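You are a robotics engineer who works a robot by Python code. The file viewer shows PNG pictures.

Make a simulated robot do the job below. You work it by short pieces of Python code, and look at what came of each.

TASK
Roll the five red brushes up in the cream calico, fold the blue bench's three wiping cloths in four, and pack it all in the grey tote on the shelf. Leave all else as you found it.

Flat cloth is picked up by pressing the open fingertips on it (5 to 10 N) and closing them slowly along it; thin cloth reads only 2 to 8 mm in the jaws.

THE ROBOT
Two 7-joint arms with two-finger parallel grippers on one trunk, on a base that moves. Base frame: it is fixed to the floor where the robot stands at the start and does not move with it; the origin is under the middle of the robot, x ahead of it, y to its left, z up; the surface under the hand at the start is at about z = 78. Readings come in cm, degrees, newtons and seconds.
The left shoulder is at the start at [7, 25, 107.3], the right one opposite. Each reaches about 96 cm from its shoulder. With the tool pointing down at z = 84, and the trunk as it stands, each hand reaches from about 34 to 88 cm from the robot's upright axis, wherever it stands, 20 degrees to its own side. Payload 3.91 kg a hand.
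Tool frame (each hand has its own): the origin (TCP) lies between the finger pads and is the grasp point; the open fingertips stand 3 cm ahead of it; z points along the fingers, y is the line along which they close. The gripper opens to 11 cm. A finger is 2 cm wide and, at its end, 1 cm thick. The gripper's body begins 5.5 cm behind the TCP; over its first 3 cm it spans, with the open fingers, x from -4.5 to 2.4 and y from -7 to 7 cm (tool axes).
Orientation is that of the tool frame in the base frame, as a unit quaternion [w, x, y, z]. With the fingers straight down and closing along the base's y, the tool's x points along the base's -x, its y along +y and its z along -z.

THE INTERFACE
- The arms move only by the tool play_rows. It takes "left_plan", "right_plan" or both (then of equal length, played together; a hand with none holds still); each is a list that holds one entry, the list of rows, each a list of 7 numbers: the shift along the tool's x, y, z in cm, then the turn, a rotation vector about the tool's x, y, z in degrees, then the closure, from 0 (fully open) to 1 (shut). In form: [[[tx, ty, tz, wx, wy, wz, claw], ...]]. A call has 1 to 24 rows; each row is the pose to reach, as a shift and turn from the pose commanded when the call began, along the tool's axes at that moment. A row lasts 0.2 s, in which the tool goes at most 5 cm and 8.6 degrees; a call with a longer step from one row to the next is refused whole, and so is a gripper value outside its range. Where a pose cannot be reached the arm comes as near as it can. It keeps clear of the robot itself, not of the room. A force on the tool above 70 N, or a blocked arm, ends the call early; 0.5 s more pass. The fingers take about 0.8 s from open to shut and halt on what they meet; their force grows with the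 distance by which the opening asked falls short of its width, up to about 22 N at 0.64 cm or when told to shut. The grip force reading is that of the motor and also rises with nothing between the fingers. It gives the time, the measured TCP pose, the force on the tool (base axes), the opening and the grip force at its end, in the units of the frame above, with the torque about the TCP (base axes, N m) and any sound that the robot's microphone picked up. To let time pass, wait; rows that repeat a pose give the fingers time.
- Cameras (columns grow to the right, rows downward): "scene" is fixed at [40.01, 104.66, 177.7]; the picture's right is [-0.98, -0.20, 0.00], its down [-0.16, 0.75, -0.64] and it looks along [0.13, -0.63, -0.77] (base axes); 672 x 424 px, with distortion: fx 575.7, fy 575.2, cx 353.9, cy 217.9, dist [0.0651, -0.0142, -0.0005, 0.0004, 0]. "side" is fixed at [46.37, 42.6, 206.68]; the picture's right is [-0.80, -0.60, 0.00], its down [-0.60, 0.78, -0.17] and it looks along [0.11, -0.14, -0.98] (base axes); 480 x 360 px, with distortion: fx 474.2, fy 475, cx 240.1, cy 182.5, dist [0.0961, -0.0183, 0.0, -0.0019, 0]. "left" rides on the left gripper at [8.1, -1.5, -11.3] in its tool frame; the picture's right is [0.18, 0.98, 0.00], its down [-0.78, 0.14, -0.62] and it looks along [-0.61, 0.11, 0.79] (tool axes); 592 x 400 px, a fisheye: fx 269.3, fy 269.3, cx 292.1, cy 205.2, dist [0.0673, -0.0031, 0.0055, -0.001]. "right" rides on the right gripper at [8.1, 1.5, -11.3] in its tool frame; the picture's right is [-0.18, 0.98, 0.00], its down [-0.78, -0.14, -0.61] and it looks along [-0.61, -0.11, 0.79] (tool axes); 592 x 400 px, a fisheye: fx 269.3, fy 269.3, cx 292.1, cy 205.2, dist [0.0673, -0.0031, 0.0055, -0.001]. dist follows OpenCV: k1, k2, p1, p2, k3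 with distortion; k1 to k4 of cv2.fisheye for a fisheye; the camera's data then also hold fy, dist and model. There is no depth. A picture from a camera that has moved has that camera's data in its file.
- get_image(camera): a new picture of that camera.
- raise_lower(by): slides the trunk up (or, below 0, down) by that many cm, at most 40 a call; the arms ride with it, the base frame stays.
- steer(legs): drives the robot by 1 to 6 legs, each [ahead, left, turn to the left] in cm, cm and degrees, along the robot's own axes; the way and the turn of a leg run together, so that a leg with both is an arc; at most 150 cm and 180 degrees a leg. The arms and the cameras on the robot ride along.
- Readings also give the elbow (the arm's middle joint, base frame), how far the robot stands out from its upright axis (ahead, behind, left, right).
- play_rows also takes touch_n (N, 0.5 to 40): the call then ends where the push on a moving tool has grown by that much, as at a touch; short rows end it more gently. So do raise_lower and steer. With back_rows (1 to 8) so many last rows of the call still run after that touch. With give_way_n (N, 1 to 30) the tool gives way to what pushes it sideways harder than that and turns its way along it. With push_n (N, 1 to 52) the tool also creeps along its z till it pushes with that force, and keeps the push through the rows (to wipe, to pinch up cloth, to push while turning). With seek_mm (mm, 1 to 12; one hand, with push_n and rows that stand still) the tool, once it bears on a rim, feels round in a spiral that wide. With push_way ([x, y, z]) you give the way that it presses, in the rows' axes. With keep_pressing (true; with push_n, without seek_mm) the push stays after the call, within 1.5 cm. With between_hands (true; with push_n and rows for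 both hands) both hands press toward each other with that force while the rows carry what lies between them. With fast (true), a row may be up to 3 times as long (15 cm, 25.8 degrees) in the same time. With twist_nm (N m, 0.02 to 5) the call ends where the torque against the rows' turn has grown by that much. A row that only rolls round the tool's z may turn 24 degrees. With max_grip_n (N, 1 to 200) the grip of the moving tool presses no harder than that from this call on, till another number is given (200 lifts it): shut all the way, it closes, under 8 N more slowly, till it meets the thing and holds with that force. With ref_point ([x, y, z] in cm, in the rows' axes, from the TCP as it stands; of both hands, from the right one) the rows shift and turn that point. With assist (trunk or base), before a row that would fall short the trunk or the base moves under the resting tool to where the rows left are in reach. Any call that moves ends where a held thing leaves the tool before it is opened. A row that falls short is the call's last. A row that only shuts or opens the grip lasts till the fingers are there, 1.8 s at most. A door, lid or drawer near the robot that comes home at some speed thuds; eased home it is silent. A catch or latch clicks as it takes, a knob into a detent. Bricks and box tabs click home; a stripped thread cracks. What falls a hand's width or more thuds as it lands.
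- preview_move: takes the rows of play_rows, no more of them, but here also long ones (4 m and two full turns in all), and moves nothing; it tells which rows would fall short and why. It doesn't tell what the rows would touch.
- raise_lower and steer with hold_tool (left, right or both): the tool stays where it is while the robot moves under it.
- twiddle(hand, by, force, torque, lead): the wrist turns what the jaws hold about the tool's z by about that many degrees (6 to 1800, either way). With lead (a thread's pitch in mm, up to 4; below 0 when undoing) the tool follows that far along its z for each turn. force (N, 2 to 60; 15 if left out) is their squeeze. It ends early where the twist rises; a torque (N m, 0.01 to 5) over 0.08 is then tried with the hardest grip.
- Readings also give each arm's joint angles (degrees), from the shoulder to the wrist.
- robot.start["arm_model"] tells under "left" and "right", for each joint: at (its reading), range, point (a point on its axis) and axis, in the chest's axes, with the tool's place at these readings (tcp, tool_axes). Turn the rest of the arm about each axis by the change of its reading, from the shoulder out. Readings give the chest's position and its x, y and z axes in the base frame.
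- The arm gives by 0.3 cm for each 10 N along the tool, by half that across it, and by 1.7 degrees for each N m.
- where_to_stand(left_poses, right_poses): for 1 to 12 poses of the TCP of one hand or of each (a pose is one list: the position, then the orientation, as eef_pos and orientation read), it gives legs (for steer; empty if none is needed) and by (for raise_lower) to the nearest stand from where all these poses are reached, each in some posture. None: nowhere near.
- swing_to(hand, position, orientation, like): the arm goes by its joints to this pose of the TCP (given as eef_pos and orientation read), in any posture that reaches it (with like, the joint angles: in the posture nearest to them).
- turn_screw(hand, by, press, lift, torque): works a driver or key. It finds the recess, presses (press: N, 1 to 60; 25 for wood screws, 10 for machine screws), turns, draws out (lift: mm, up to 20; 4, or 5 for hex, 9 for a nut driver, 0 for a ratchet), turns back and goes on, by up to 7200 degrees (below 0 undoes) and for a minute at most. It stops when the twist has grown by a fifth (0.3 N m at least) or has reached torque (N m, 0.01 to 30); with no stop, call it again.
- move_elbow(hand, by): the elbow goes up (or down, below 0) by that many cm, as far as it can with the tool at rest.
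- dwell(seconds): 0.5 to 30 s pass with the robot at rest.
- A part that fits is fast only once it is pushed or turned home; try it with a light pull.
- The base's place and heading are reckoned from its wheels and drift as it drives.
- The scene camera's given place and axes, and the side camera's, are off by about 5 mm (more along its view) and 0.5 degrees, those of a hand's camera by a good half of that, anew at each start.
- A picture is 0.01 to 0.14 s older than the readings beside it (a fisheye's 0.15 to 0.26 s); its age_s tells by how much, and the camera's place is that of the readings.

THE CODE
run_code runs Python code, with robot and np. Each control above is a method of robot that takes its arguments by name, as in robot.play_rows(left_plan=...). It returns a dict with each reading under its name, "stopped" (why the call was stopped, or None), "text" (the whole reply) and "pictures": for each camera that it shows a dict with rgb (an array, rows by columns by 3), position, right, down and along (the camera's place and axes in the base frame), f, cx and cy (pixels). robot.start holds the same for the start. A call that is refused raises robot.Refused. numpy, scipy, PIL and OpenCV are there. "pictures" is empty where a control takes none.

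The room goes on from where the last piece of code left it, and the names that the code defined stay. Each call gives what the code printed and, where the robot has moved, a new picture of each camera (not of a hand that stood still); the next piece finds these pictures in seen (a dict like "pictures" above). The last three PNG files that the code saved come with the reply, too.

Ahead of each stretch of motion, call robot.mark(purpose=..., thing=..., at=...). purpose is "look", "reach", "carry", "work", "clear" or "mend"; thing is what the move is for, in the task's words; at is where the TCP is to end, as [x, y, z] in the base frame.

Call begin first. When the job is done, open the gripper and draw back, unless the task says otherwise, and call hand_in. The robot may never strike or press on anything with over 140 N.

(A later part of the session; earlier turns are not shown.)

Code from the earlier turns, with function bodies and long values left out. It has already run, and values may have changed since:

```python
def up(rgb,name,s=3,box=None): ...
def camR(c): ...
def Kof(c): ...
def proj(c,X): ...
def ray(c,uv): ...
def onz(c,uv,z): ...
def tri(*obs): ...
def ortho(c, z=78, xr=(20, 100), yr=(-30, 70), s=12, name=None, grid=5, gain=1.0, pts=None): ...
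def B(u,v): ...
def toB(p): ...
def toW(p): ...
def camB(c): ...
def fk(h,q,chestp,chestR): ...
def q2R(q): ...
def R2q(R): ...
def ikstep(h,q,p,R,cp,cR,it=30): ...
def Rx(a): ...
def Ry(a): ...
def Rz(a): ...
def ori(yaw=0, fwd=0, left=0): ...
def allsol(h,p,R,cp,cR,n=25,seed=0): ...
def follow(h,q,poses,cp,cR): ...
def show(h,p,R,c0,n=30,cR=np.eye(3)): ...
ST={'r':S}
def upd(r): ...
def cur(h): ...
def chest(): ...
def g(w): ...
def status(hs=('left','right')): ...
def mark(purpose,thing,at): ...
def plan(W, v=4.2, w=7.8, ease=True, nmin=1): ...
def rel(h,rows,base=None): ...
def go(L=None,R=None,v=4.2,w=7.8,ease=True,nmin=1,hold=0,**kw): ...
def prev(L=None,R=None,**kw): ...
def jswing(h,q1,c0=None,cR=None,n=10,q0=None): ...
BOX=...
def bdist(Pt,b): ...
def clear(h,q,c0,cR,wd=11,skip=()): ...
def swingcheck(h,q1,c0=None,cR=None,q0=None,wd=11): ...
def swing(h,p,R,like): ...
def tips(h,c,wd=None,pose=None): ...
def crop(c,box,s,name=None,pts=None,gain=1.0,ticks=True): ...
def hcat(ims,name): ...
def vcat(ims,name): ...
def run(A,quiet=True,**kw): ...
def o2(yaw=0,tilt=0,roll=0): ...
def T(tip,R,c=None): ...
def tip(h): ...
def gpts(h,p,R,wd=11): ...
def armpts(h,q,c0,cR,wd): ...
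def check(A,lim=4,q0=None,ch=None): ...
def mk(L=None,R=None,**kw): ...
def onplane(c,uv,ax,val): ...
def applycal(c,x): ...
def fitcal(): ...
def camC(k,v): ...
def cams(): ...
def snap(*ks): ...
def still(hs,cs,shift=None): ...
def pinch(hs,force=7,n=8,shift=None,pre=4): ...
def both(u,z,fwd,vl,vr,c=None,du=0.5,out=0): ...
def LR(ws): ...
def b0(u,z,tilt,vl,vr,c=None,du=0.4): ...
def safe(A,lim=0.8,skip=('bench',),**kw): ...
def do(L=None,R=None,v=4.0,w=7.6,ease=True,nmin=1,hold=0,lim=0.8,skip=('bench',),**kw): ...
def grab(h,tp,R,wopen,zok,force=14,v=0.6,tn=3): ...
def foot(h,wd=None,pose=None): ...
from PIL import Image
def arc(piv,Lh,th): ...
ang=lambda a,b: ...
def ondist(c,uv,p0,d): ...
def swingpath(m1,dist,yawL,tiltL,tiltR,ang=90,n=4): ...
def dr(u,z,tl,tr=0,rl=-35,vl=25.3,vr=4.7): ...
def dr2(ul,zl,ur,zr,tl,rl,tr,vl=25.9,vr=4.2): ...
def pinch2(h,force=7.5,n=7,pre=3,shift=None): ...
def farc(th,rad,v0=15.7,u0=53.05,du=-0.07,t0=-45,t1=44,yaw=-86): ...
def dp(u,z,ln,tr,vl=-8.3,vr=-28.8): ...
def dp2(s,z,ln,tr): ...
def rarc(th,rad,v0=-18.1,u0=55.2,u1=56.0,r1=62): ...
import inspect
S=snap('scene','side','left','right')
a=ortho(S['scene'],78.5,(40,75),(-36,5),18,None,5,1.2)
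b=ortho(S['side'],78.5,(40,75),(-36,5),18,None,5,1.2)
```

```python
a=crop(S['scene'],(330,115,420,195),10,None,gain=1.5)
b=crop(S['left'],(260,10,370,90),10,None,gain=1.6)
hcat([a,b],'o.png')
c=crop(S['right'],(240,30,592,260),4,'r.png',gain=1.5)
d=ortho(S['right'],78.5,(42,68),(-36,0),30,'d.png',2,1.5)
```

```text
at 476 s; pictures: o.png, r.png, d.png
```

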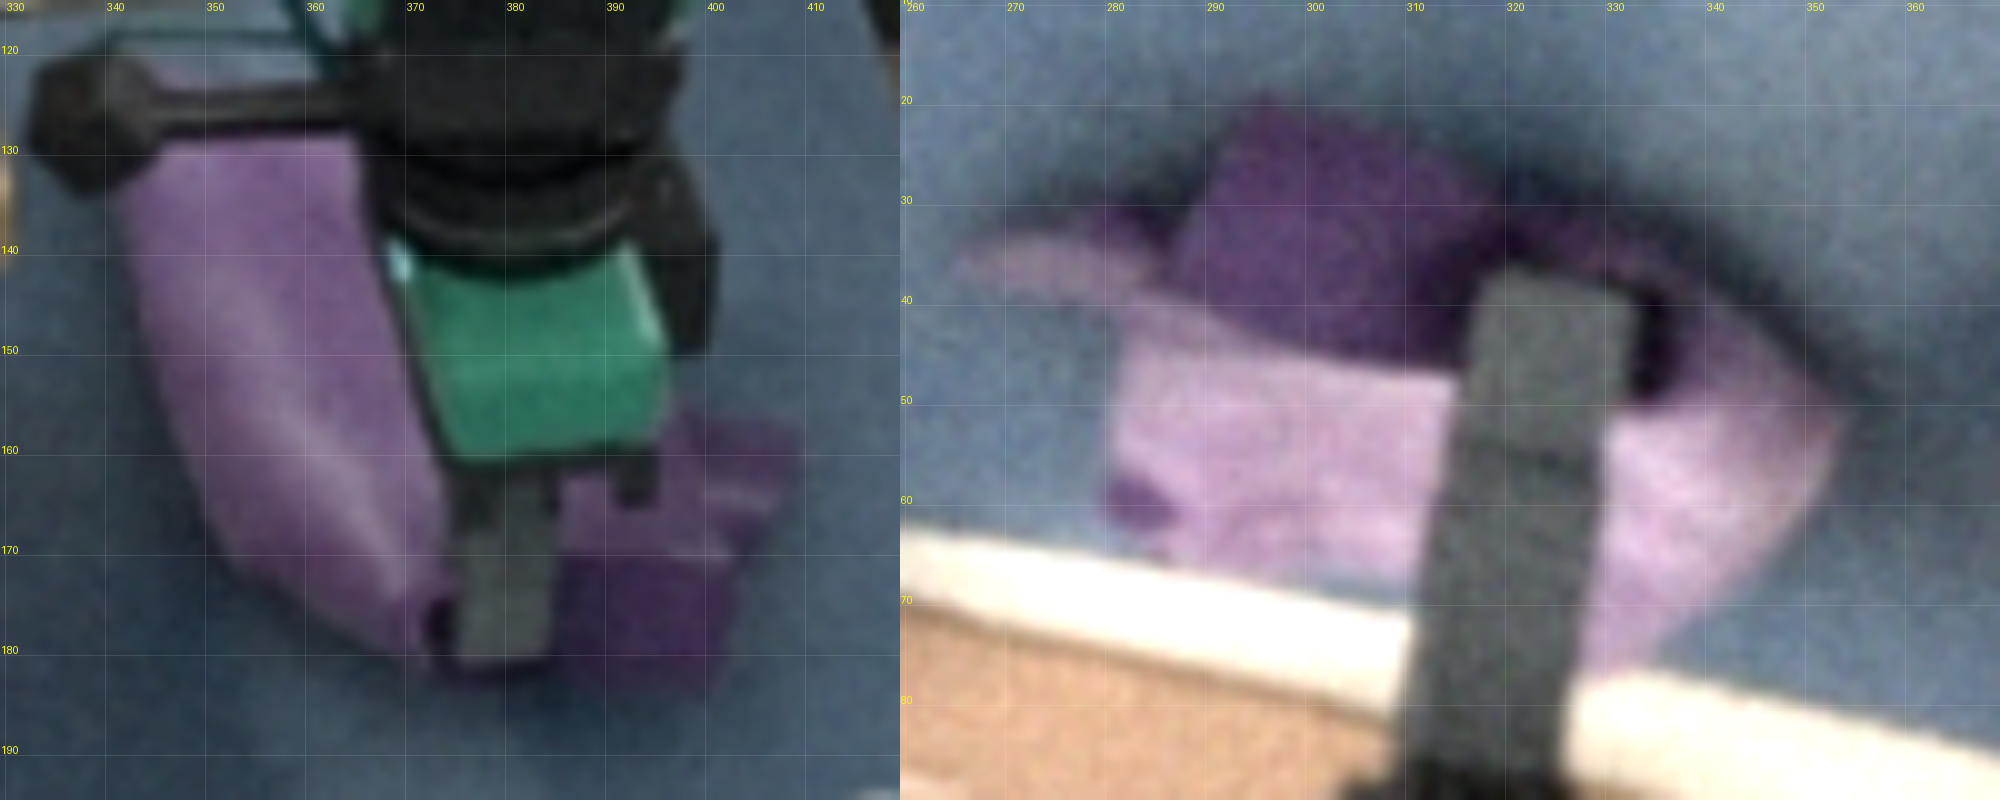

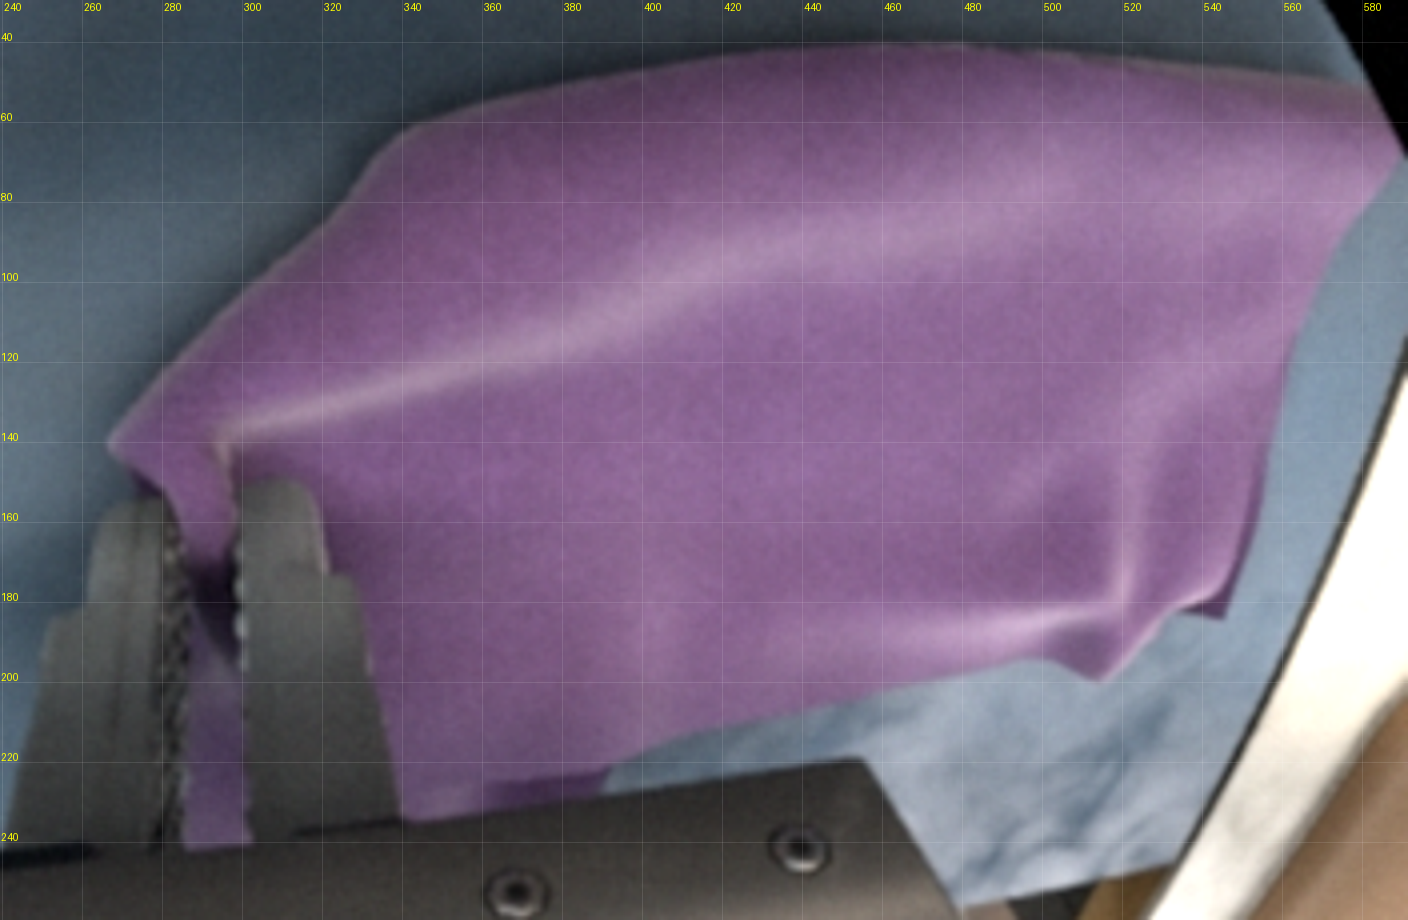

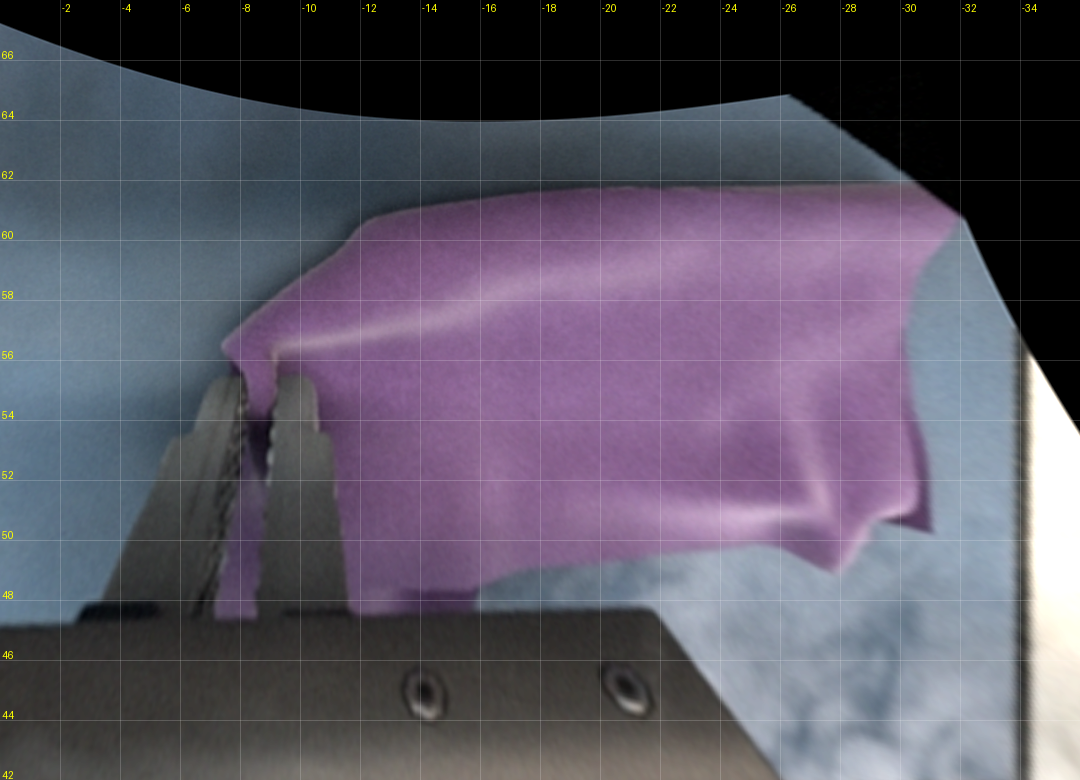

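```python
BOX['brown']=((46,43,70),(95,110,82.5)); BOX['lid']=((85,43,78),(95,84,106))
P0=(56.0,-29.5,80.2)
W=[T((55.1,-8.8,79.6),o2(182,0),g(3.0)),T((55.1,-10,84),o2(178,0),g(4.2)),T((55.6,-22,86),o2(130,22),g(4.2)),T((56,-30.5,82.5),o2(90,45),g(4.2)),T(P0,o2(90,45),g(4.2))]
A=mk(None,W,v=4,w=7.6); safe(A)
W2=W+[T((55,-22,104),o2(90,20),1),T((54,-26,105),o2(0,0),1),T((54,-29,104),o2(-80,-30),1),T((54,-17,90),o2(-80,-20),1),T((54,-27,84),o2(-80,-70),1),T((54,-28,80),o2(-80,-50),1)]
for n in range(6,12):
    A=mk(None,W2[:n],v=4,w=7.6); safe(A)
```

```text
OK rows 17 arm-arm 17.0 {('right', 'shelf'): (1.1, 8, 30)} [] [] {'right': [70, 69, -84, 109, 120, -56, -66]}
OK rows 44 arm-arm 17.0 {('right', 'shelf'): (1.0, 17, 30)} [] [] {'right': [104, 51, -80, 112, 115, -88, -26]}
OK rows 42 arm-arm 17.0 {('right', 'shelf'): (1.1, 10, 30)} [] [] {'right': [119, 47, -95, 111, 114, -98, 65]}
OK rows 55 arm-arm 17.0 {('right', 'shelf'): (1.0, 10, 30)} [] [] {'right': [117, 63, -100, 109, 130, -81, 127]}
OK rows 61 arm-arm 17.0 {('right', 'shelf'): (1.1, 10, 30)} [] [] {'right': [109, 45, -109, 116, 112, -63, 144]}
OK rows 69 arm-arm 17.0 {('right', 'shelf'): (1.1, 10, 30)} [] [] {'right': [70, 68, -89, 102, 154, -61, 83]}
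OK rows 72 arm-arm 17.0 {('right', 'shelf'): (1.1, 10, 30)} [] [] {'right': [84, 67, -102, 106, 135, -56, 97]}
at 476 s; pictures: none, as the robot has not moved
```

```python
status()
def trace(h,rows,step=2):
    c0,cR=chest(); q=np.array(ST['r'][h+'_joint angles'],float)
    for i,(p,R,c) in enumerate(rows):
        q,e,_=ikstep(h,q,p,R,c0,cR); P,RR,pts,_=fk(h,q,c0,cR)
        if i%step==0 or i==len(rows)-1: print(i,'tip',(p+3*R[:,2]).round(1),'elb',pts[3].round(1),'wr',pts[5].round(1),q.round().astype(int),round(float(e),2))
A=mk(None,W,v=4,w=7.6); trace('right',A['right'])
print(robot.preview_move(right_plan=[rel('right',A['right'],None)])['text'])
```

```text
left p [49.88 16.65 97.28] z [ 0.03 -0.91 -0.41] x [-0.01  0.41 -0.91] w 2.79 gf 0.0 F [ 1.   0.7 -0.1] q [ 87  79 -90 124 146 -47 -70] elb [ 21.  59. 107.]
right p [55.12 -8.85 82.83] z [ 0.  0. -1.] x [1.   0.04 0.  ] w 0.9 gf 21.9 F [-0.1 -0.4  0.2] q [ 87  25 -95 108  85 -85 -98] elb [ 49. -45. 105.]
t 476.4 stopped None chest [  5.   -5.1 107.5]
0 tip [55.1 -8.8 79.6] elb [ 48.8 -45.1 105.3] wr [ 55.1  -8.8 101.6] [ 87  24 -95 107  85 -85 -99] 0.0
2 tip [ 55.1 -10.4  84.2] elb [ 48.1 -46.8 107.6] wr [ 55.4 -10.5 106.2] [ 90  27 -92 109  90 -88 -94] 0.0
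4 tip [ 55.1 -13.5  85.1] elb [ 46.3 -50.4 107.1] wr [ 57.4 -15.  106.9] [ 89  33 -90 108  96 -87 -87] 0.0
6 tip [ 55.4 -17.2  85.7] elb [ 43.8 -54.2 106.5] wr [ 59.3 -20.6 107. ] [ 88  39 -88 108 102 -86 -81] 0.0
8 tip [ 55.6 -20.9  85.9] elb [ 40.9 -57.7 105.9] wr [ 60.7 -26.4 106.6] [ 87  46 -87 107 107 -85 -75] 0.0
10 tip [ 55.6 -24.2  85.9] elb [ 36.8 -61.4 105. ] wr [ 60.4 -32.9 105.6] [ 84  53 -85 107 111 -80 -70] 0.0
12 tip [ 55.7 -27.9  85.1] elb [ 31.7 -64.9 104. ] wr [ 59.  -39.9 103.3] [ 80  62 -83 108 115 -73 -69] 0.0
14 tip [ 55.9 -30.3  83.5] elb [ 27.4 -67.  103.3] wr [ 57.  -45.   99.8] [ 75  69 -83 109 120 -63 -67] 0.0
16 tip [ 56.  -29.5  80.2] elb [ 26.9 -67.  102.2] wr [ 56.  -45.1  95.8] [ 70  69 -84 109 120 -56 -66] 0.0
every row is in reach
at 476 s; pictures: scene, side
```

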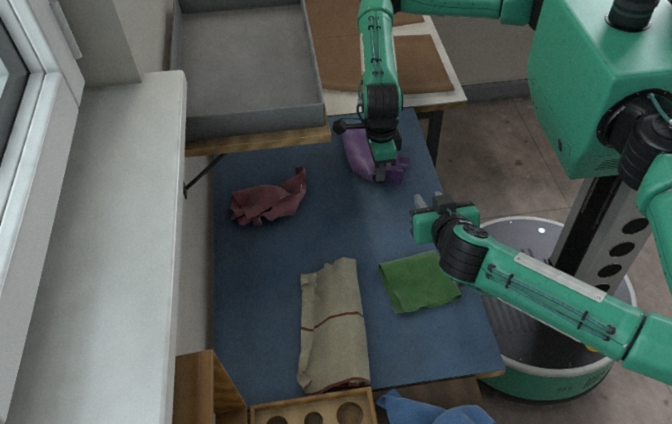

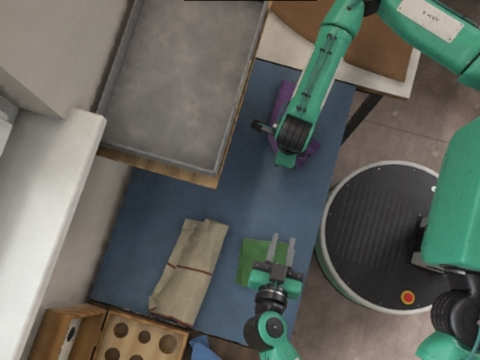

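```python
mark('mend','purple wiping cloth: take it by its other end',(56,-32.5,84.5))
W=[T((55.1,-8.8,79.6),o2(182,0),g(3.0)),T((55.1,-10,84),o2(178,0),g(4.2)),T((55.6,-22,86),Rx(22)@o2(135,0),g(4.2)),T((56,-30.3,82.3),o2(90,45),g(4.2))]
r=do(None,W); status(['right'])
S=snap('scene','side','left','right')
a=ortho(S['scene'],78.5,(40,70),(-36,0),20,None,2,1.3)
b=ortho(S['side'],78.5,(40,70),(-36,0),20,None,2,1.3)
hcat([a,b],'o.png')
crop(S['right'],(100,0,500,260),3.5,'r.png',gain=1.3)
```

```text
OK rows 17 arm-arm 17.0 {} [] [] {'right': [71, 70, -82, 109, 121, -58, -65]}
right p [ 56.01 -32.52  84.35] z [-0.    0.71 -0.7 ] x [-0.   -0.7  -0.71] w 4.16 gf 0.0 F [-1.2 -1.3  2. ] q [ 71  71 -82 109 121 -58 -66] elb [ 26. -67. 103.]
t 480.2 stopped None chest [  5.   -5.2 107.4]
at 480 s; pictures: scene, right, side, o.png, r.png
```

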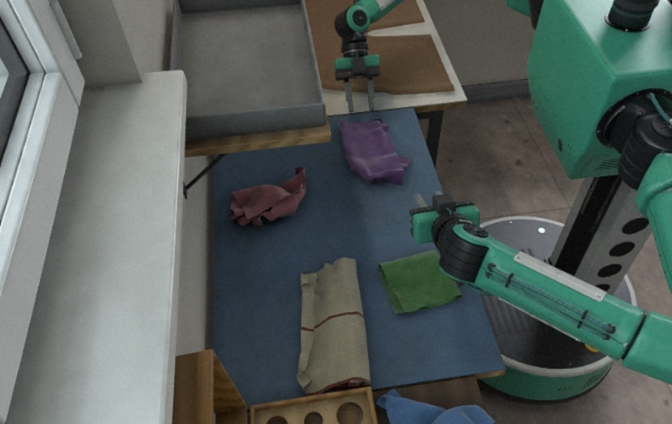

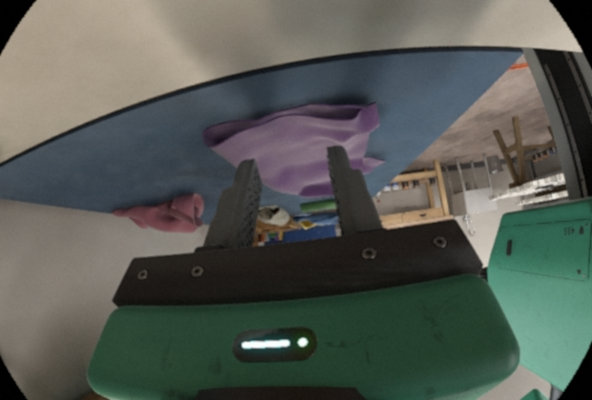

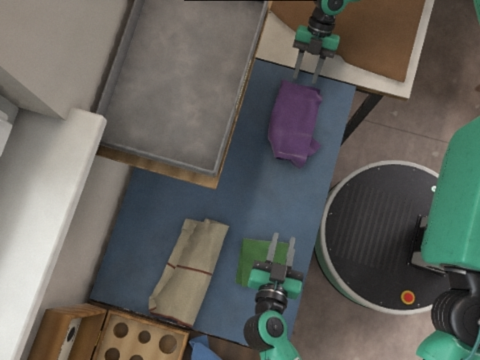

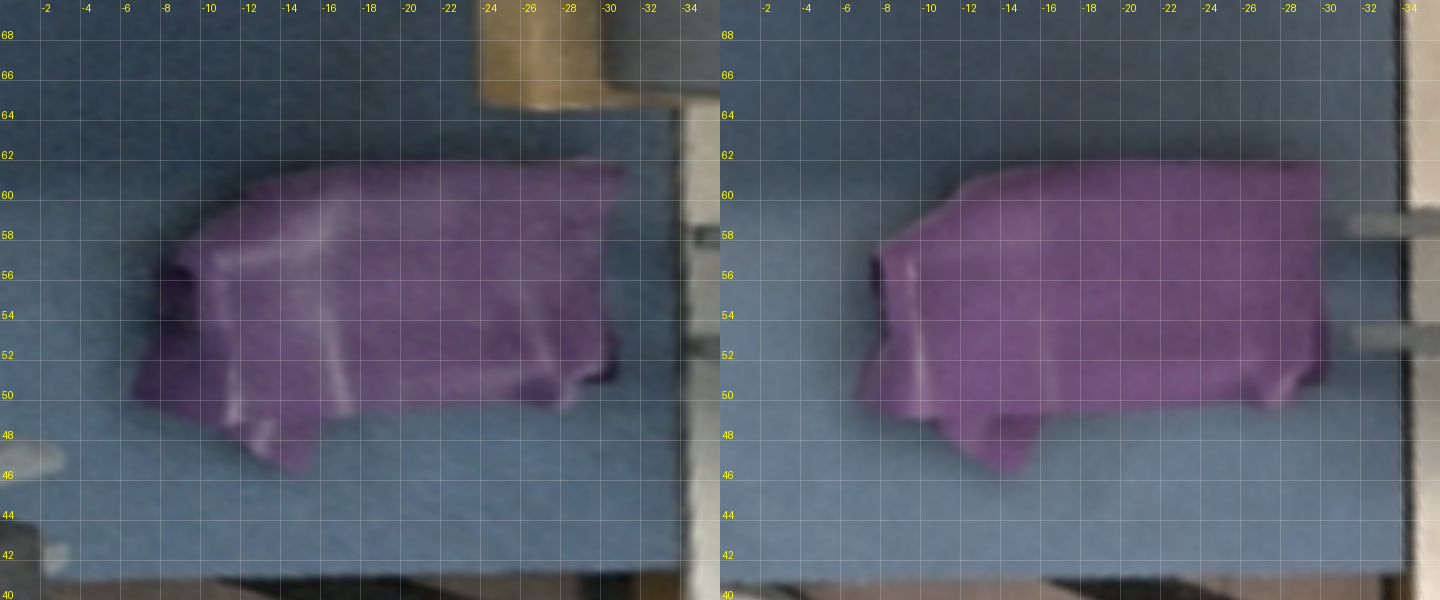

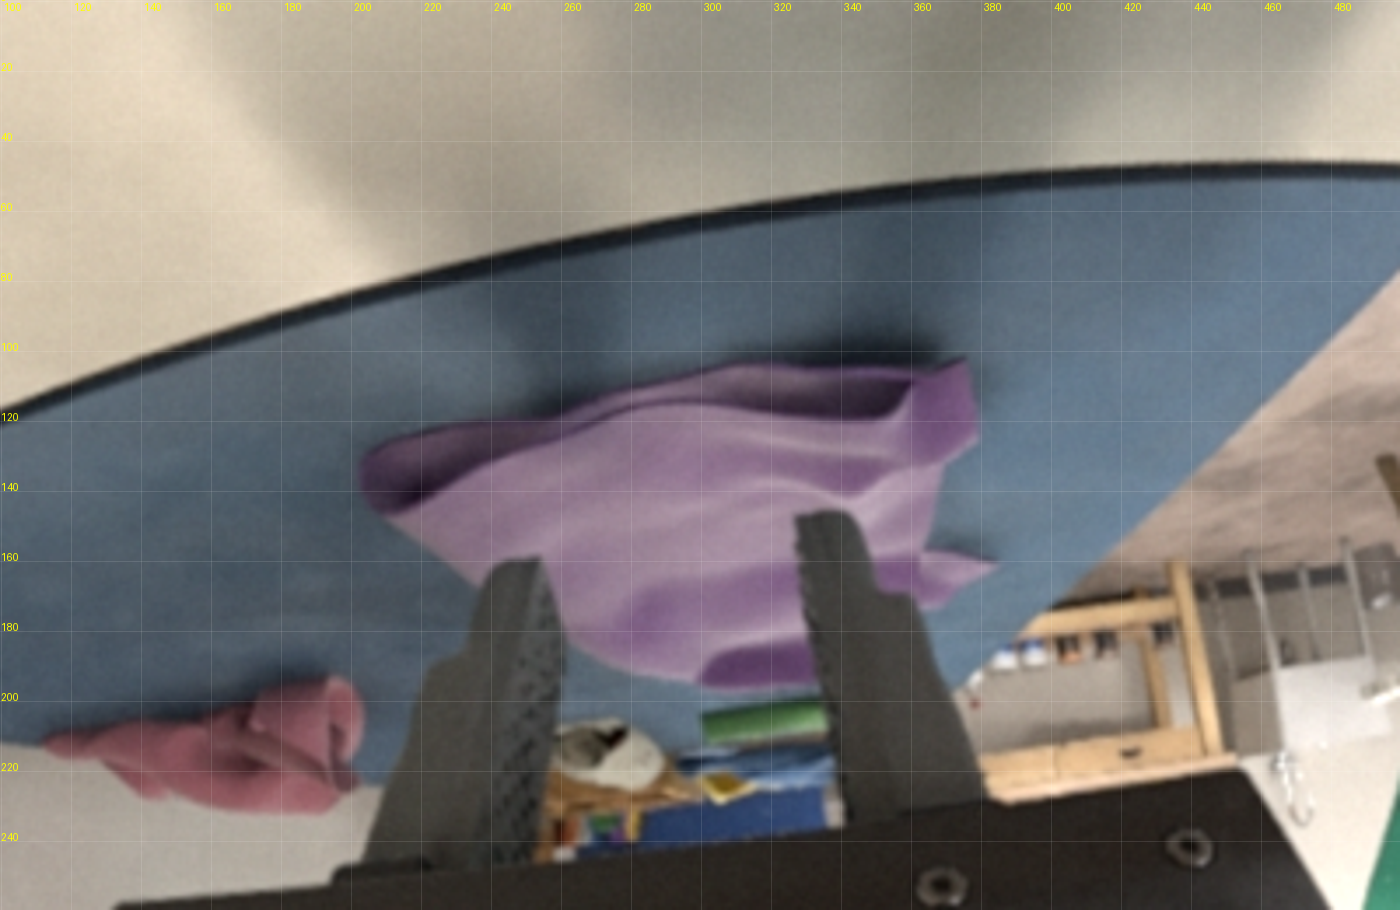

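```python
for uv in [(225,121),(250,119),(280,111),(310,104),(340,105),(375,102),(203,134)]:
    print(uv,np.round(onz(S['right'],uv,78.5),1))
for uv in [(250,126),(290,115),(330,119)]:
    print(uv,np.round(onz(S['right'],uv,78.9),1))
mark('reach','purple wiping cloth, both layers at its right end',(56,-30,81.3))
r=do(None,[T((56.0,-27.8,79.9),o2(90,45),g(4.2))],v=2.5)
mark('work','pinch purple wiping cloth',(56,-30,81.3))
r=pinch2('right',7.5,7); status(['right']); print(tip('right'))
mark('work','lift purple wiping cloth',(56,-29,86))
p,R=cur('right')
r=do(None,[(p+np.array([0,1.0,4.5]),R,1.0)],v=2.0); status(['right'])
S=snap('scene','side','left','right')
hcat([crop(S['right'],(160,40,420,240),4,None,gain=1.4),crop(S['scene'],(320,90,420,190),8,None,gain=1.4)],'r.png')
```

```text
(225, 121) [ 59.9 -30.9  78.5]
(250, 119) [ 58.4 -30.4  78.5]
(280, 111) [ 56.3 -30.7  78.5]
(310, 104) [ 54.3 -30.9  78.5]
(340, 105) [ 52.4 -30.2  78.5]
(375, 102) [ 50.1 -30.   78.5]
(203, 134) [ 62.1 -29.7  78.5]
(250, 126) [ 58.4 -30.2  78.9]
(290, 115) [ 55.7 -30.7  78.9]
(330, 119) [ 53.2 -29.1  78.9]
OK rows 3 arm-arm 37.6 {('right', 'white'): (2.8, 2, 26)} [] [] {'right': [70, 67, -83, 110, 118, -55, -63]}
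right p [ 55.98 -29.87  81.19] z [ 0.    0.71 -0.71] x [ 0.   -0.71 -0.71] w 0.0 gf 17.6 F [-1.2  0.   7.1] q [ 70  68 -85 110 118 -53 -65] elb [ 28. -67. 102.]
t 484.6 stopped None chest [  5.   -5.2 107.4]
[ 55.99 -27.74  79.07]
OK rows 4 arm-arm 37.6 {('right', 'white'): (2.8, 0, 26)} [] [] {'right': [74, 67, -83, 112, 119, -56, -59]}
right p [ 56.02 -28.84  85.53] z [ 0.    0.71 -0.71] x [-0.   -0.71 -0.71] w 0.0 gf 17.5 F [-1.2 -1.2  1.9] q [ 73  68 -82 112 118 -56 -59] elb [ 28. -67. 103.]
t 485.8 stopped None chest [  5.   -5.2 107.4]
at 486 s; pictures: scene, right, side, r.png
```

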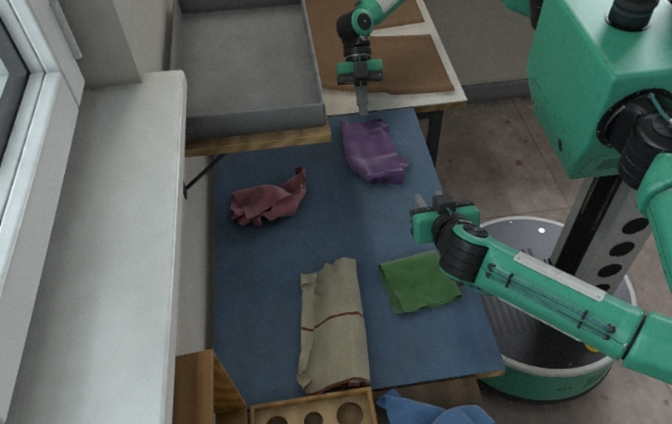

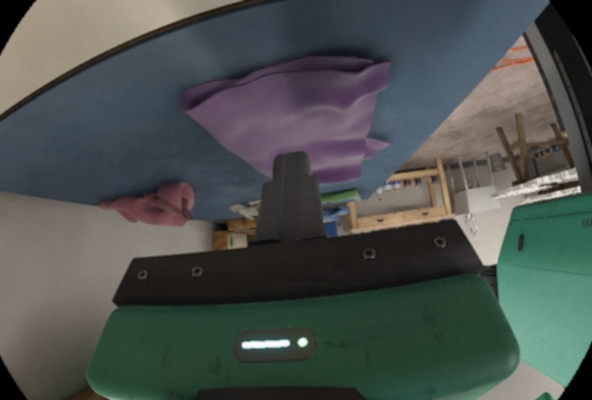

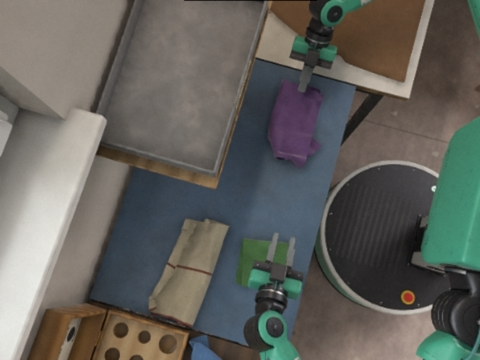

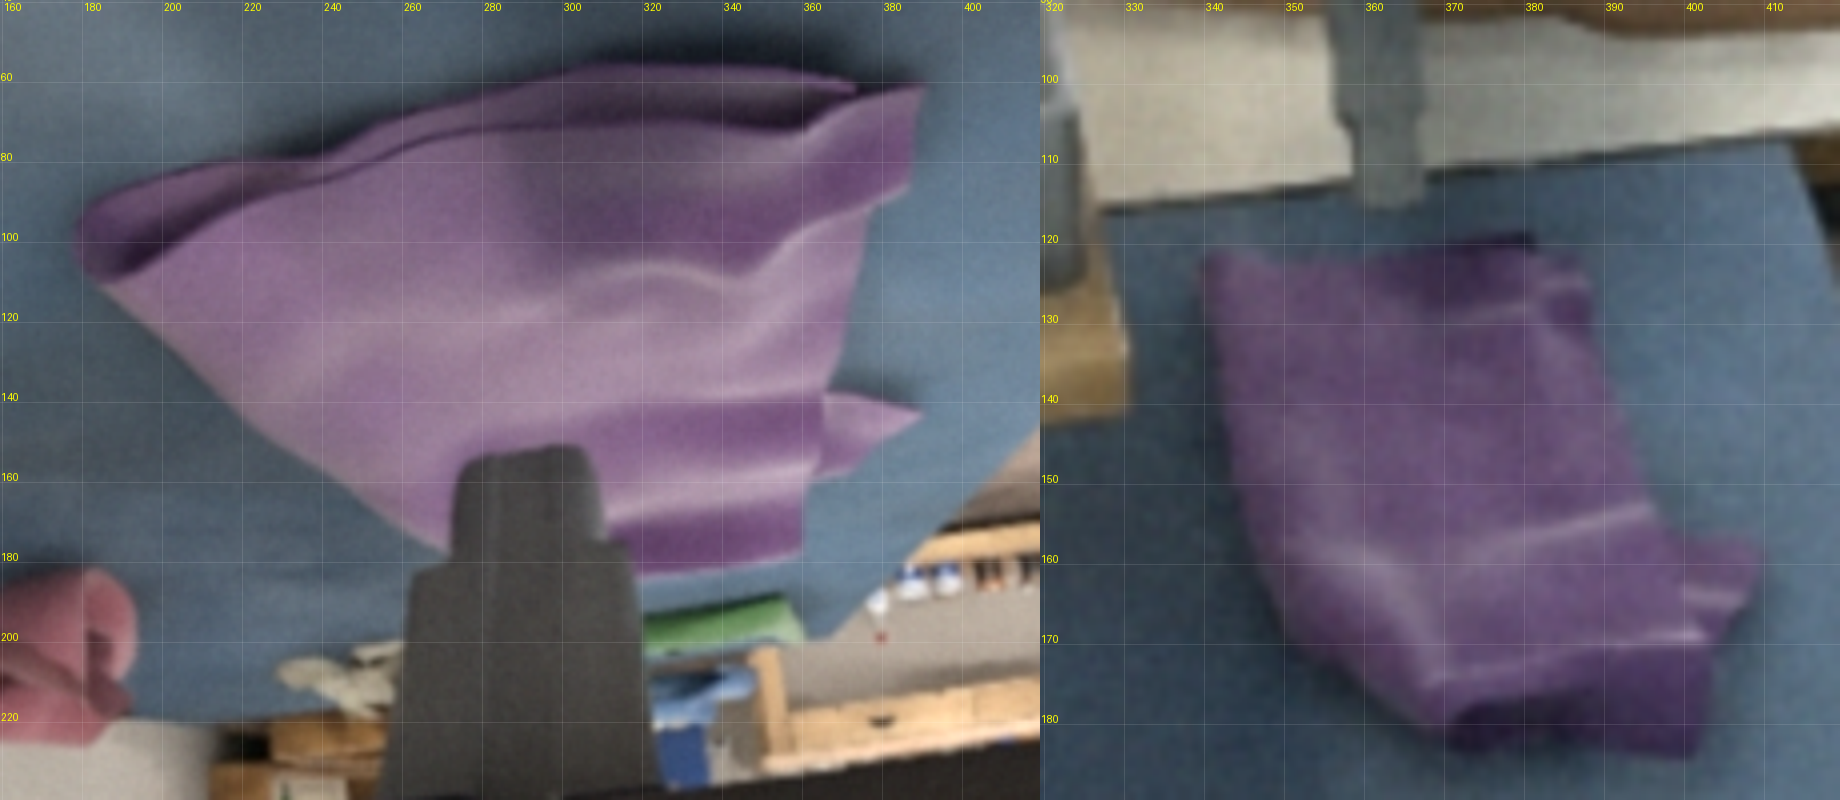

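```python
for uv in [(215,80),(242,77),(280,62),(308,56),(350,57),(373,61),(178,98)]:
    print('bot',uv,np.round(onz(S['right'],uv,78.6),1))
for uv in [(185,110),(215,90),(240,84),(280,72),(320,70),(355,72),(390,61)]:
    print('top',uv,np.round(onz(S['right'],uv,79.0),1))
a=ortho(S['scene'],78.7,(46,66),(-36,-20),36,None,1,1.5)
b=ortho(S['side'],78.7,(46,66),(-36,-20),36,None,1,1.5)
c=ortho(S['right'],78.7,(46,66),(-36,-20),36,None,1,1.3)
hcat([a,b,c],'o.png')
```

```text
bot (215, 80) [ 59.3 -30.2  78.6]
bot (242, 77) [ 57.8 -29.9  78.6]
bot (280, 62) [ 55.6 -30.5  78.6]
bot (308, 56) [ 54.1 -30.6  78.6]
bot (350, 57) [ 51.8 -30.   78.6]
bot (373, 61) [ 50.4 -29.4  78.6]
bot (178, 98) [ 62.1 -29.5  78.6]
top (185, 110) [ 62.1 -28.6  79. ]
top (215, 90) [ 59.5 -29.8  79. ]
top (240, 84) [ 58.  -29.8  79. ]
top (280, 72) [ 55.7 -30.2  79. ]
top (320, 70) [ 53.5 -29.7  79. ]
top (355, 72) [ 51.5 -29.1  79. ]
top (390, 61) [ 49.6 -29.8  79. ]
at 486 s; pictures: o.png
```

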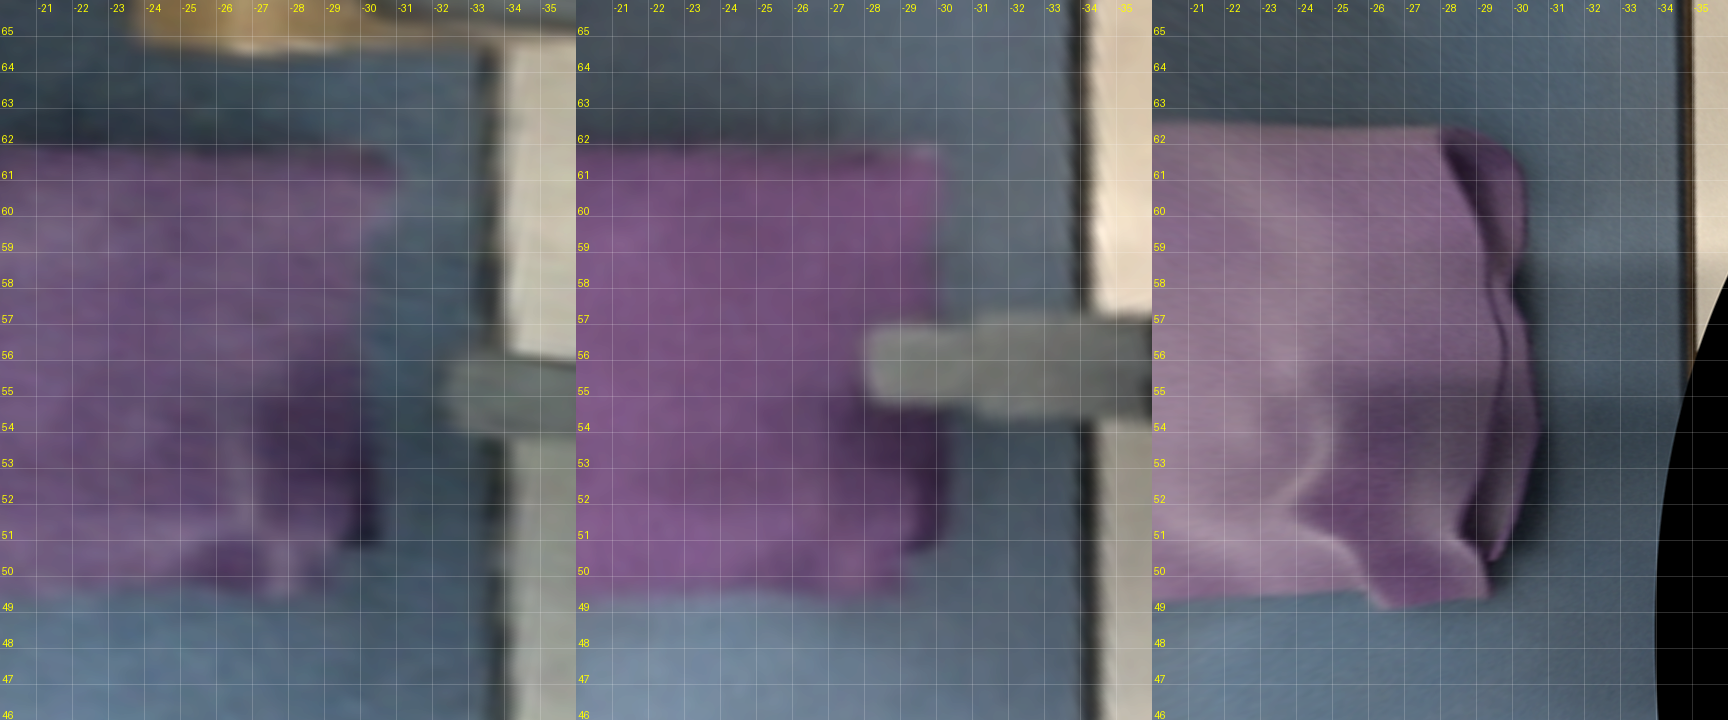

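```python
mark('mend','purple wiping cloth: pinch both layers again',(55.7,-29.6,81.6))
r=do(None,[T((55.8,-29.0,82.5),o2(90,15),g(5.2)),T((55.7,-29.6,79.6),o2(90,0),g(5.2))],v=2.5); status(['right'])
def fz(h): return float(ST['r'][h+'_force'][2])
z0=fz('right')
r=pinch2('right',8+max(-1,min(2,z0)),8); status(['right']); print(tip('right'))
S=snap('scene','side','left','right')
hcat([crop(S['right'],(140,40,460,260),4,None,gain=1.4),crop(S['scene'],(320,90,420,190),8,None,gain=1.4)],'r.png')
```

```text
OK rows 7 arm-arm 37.6 {} [] [] {'right': [87, 53, -95, 116, 85, -84, -27]}
right p [ 55.7  -29.64  82.58] z [-0.  0. -1.] x [-0. -1. -0.] w 5.19 gf 0.0 F [0.  0.  0.2] q [ 87  54 -95 116  85 -84 -27] elb [ 37. -61. 106.]
t 487.7 stopped None chest [  5.   -5.2 107.4]
right p [ 55.74 -29.58  81.4 ] z [-0.    0.01 -1.  ] x [ 0.   -1.   -0.01] w 0.38 gf 21.7 F [-0.5  0.1  8.5] q [ 85  54 -95 116  84 -83 -28] elb [ 37. -61. 105.]
t 492.2 stopped None chest [  4.9  -5.2 107.5]
[ 55.74 -29.56  78.4 ]
at 492 s; pictures: scene, right, side
```

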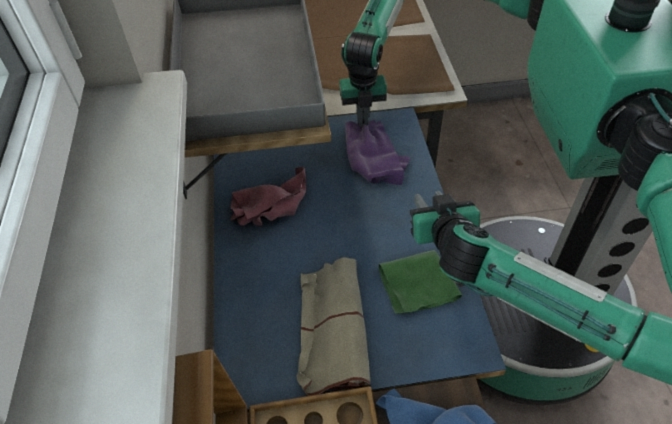

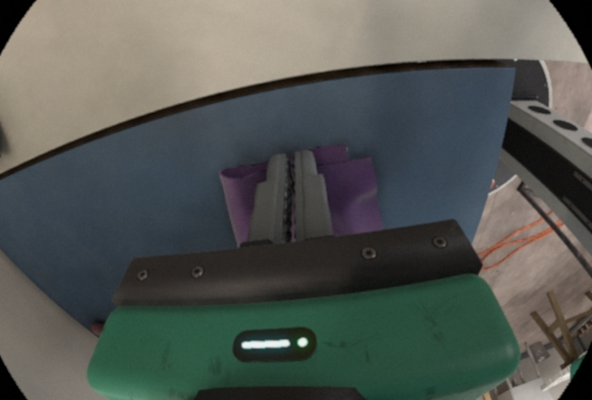

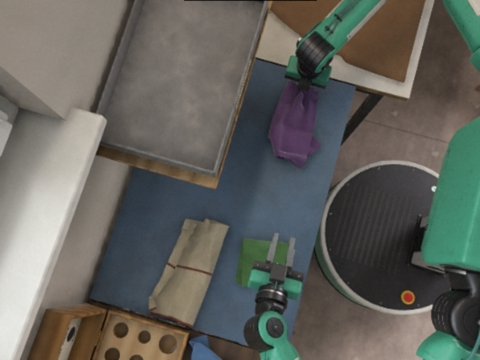

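```python
im0=crop(S['right'],(200,110,400,250),5,None,gain=1.6)
mark('work','lift purple wiping cloth',(55.7,-29,86.5))
r=do(None,[T((55.7,-28.4,83.5),o2(90,12),1.0)],v=2.0); status(['right'])
S=snap('scene','side','left','right')
hcat([im0,crop(S['right'],(200,80,400,250),5,None,gain=1.6)],'r.png')
hcat([crop(S['left'],(240,0,380,120),7,None,gain=1.6),crop(S['scene'],(320,90,420,190),8,None,gain=1.4)],'s.png')
```

```text
OK rows 4 arm-arm 37.6 {} [] [] {'right': [86, 58, -89, 116, 94, -79, -33]}
right p [ 55.65 -28.99  86.07] z [ 0.    0.2  -0.98] x [ 0.   -0.98 -0.2 ] w 0.38 gf 22.4 F [-0.4 -0.5  0.4] q [ 86  58 -89 117  93 -79 -32] elb [ 34. -63. 106.]
t 493.5 stopped None chest [  5.   -5.2 107.5]
at 494 s; pictures: scene, right, side, r.png, s.png
```

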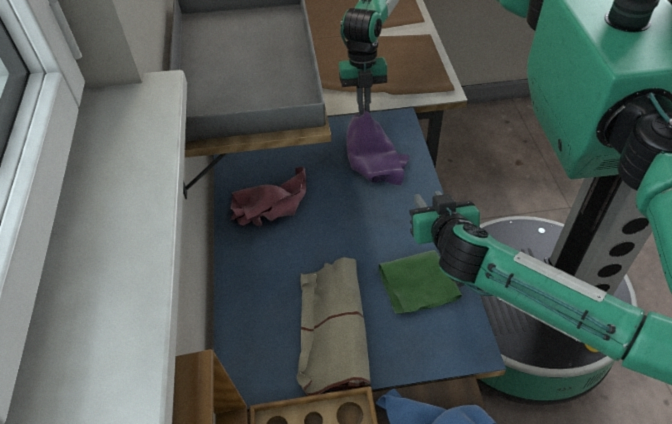

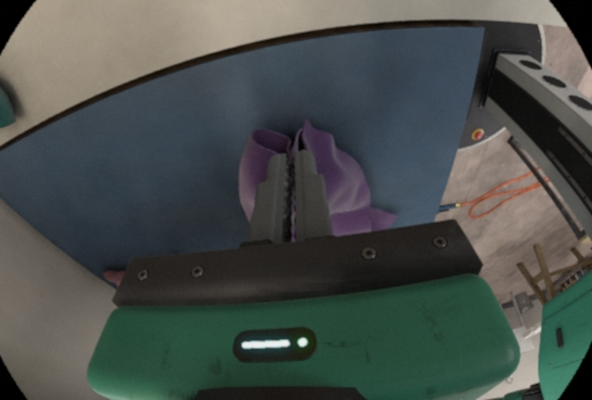

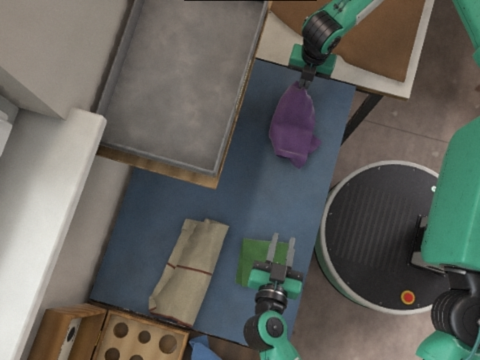

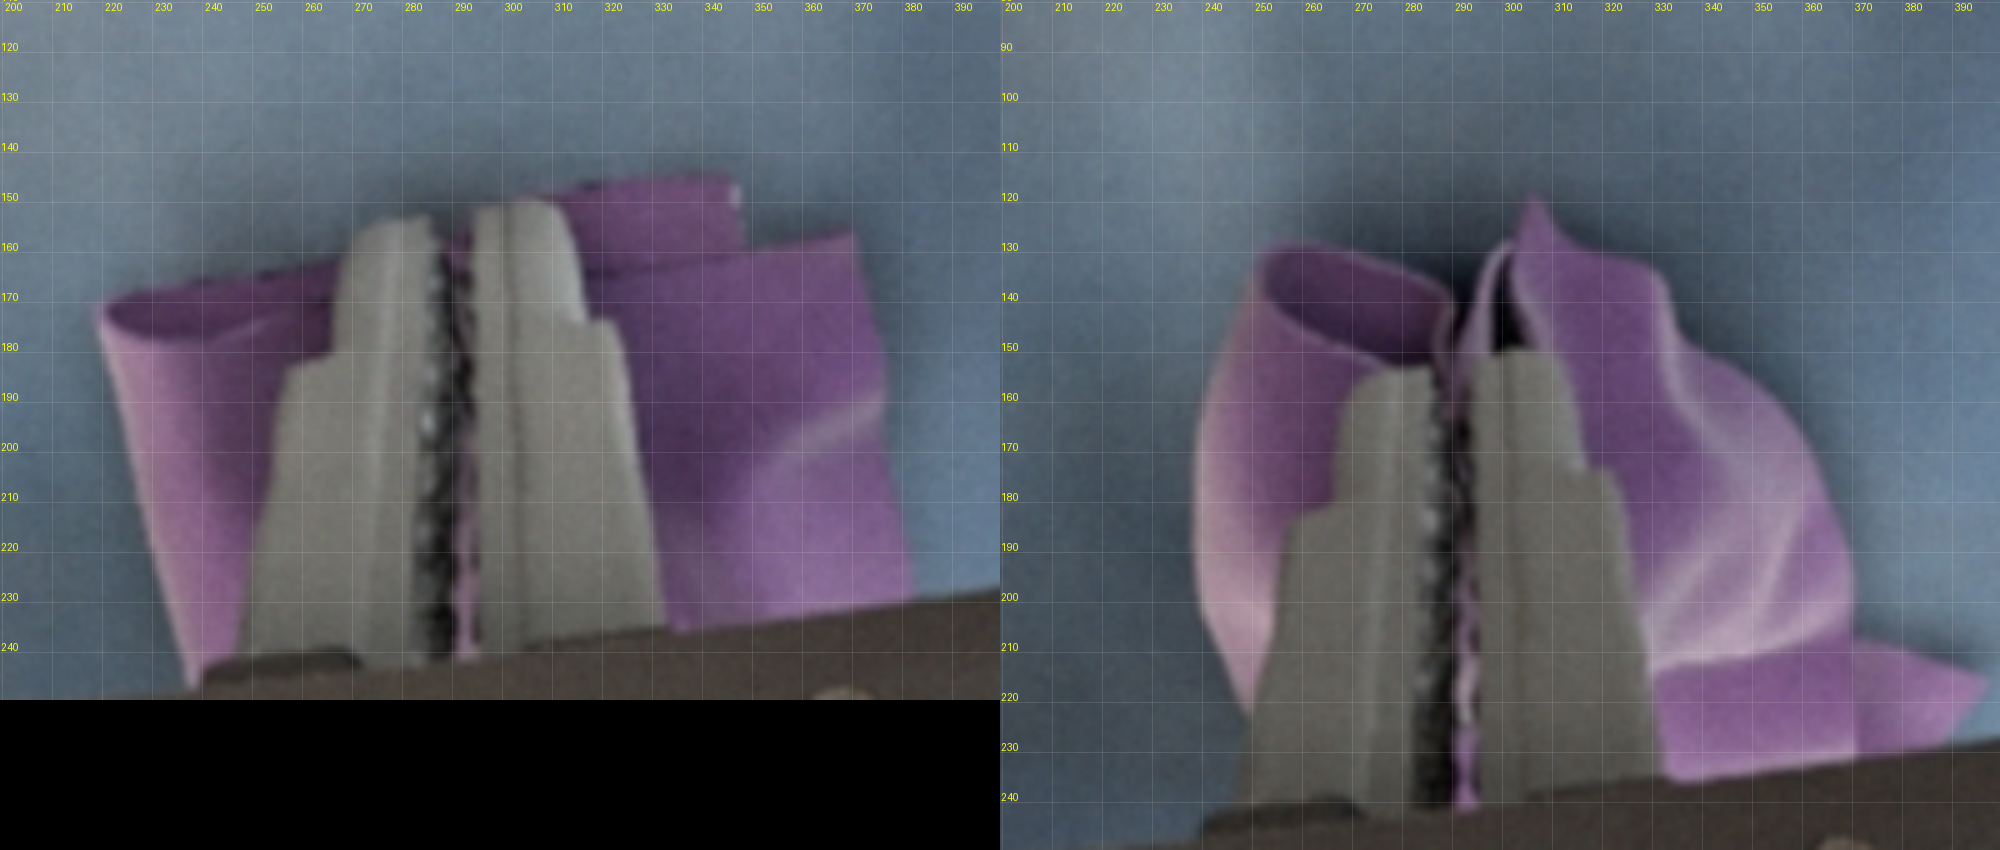

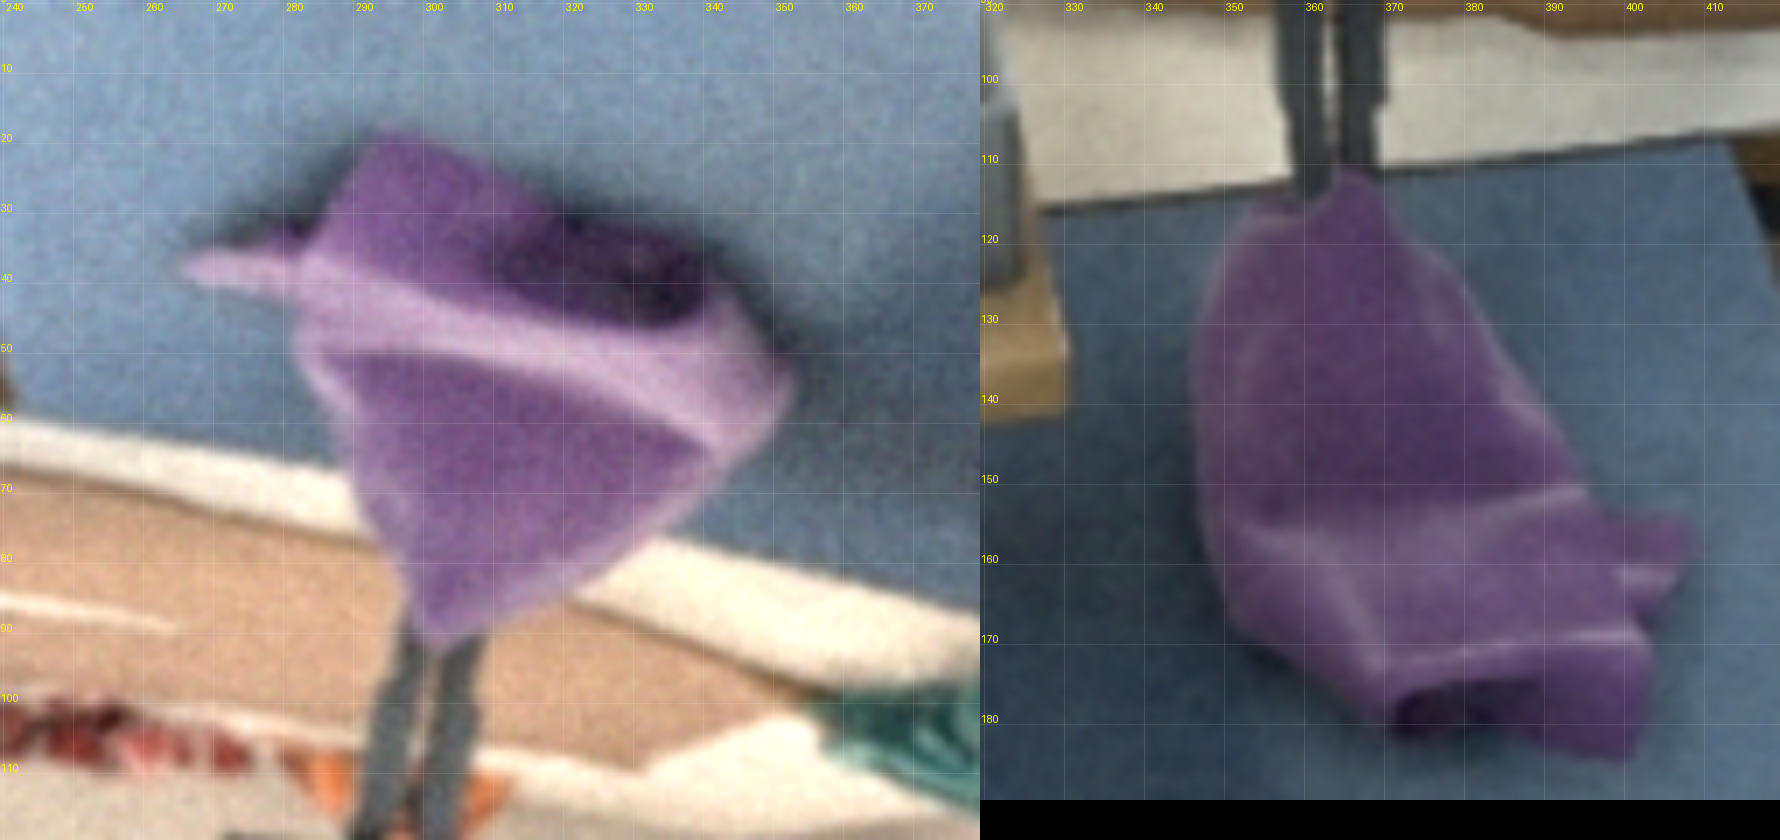

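```python
mark('work','fold purple wiping cloth in four: let the strip hang',(55,-30,109))
W=[T((55,-22,92),Rx(14)@o2(80,0),1.0),T((54.5,-19,101),Rx(18)@o2(50,0),1.0),T((54.5,-23,107),Rx(22)@o2(-10,0),1.0),T((55,-29,106.5),Rx(22)@o2(-86,0),1.0)]
r=do(None,W,v=3.0); status(['right'])
robot.dwell(seconds=0.6)
S=snap('scene','side','left','right')
hcat([crop(S['left'],(220,0,400,220),4,None,gain=1.5),crop(S['scene'],(310,0,430,160),5.5,None,gain=1.4),crop(S['right'],(200,80,400,250),4,None,gain=1.6)],'s.png')
```

```text
OK rows 27 arm-arm 31.4 {} [] [] {'right': [117, 59, -94, 109, 123, -87, 139]}
right p [ 55.05 -30.22 109.28] z [-0.    0.38 -0.93] x [-0.07  0.92  0.37] w 0.36 gf 21.7 F [-0.1 -0.6  1. ] q [117  60 -94 109 123 -86 138] elb [ 31. -64. 118.]
t 500.1 stopped None chest [  5.   -5.2 107.6]
at 501 s; pictures: scene, right, side
```

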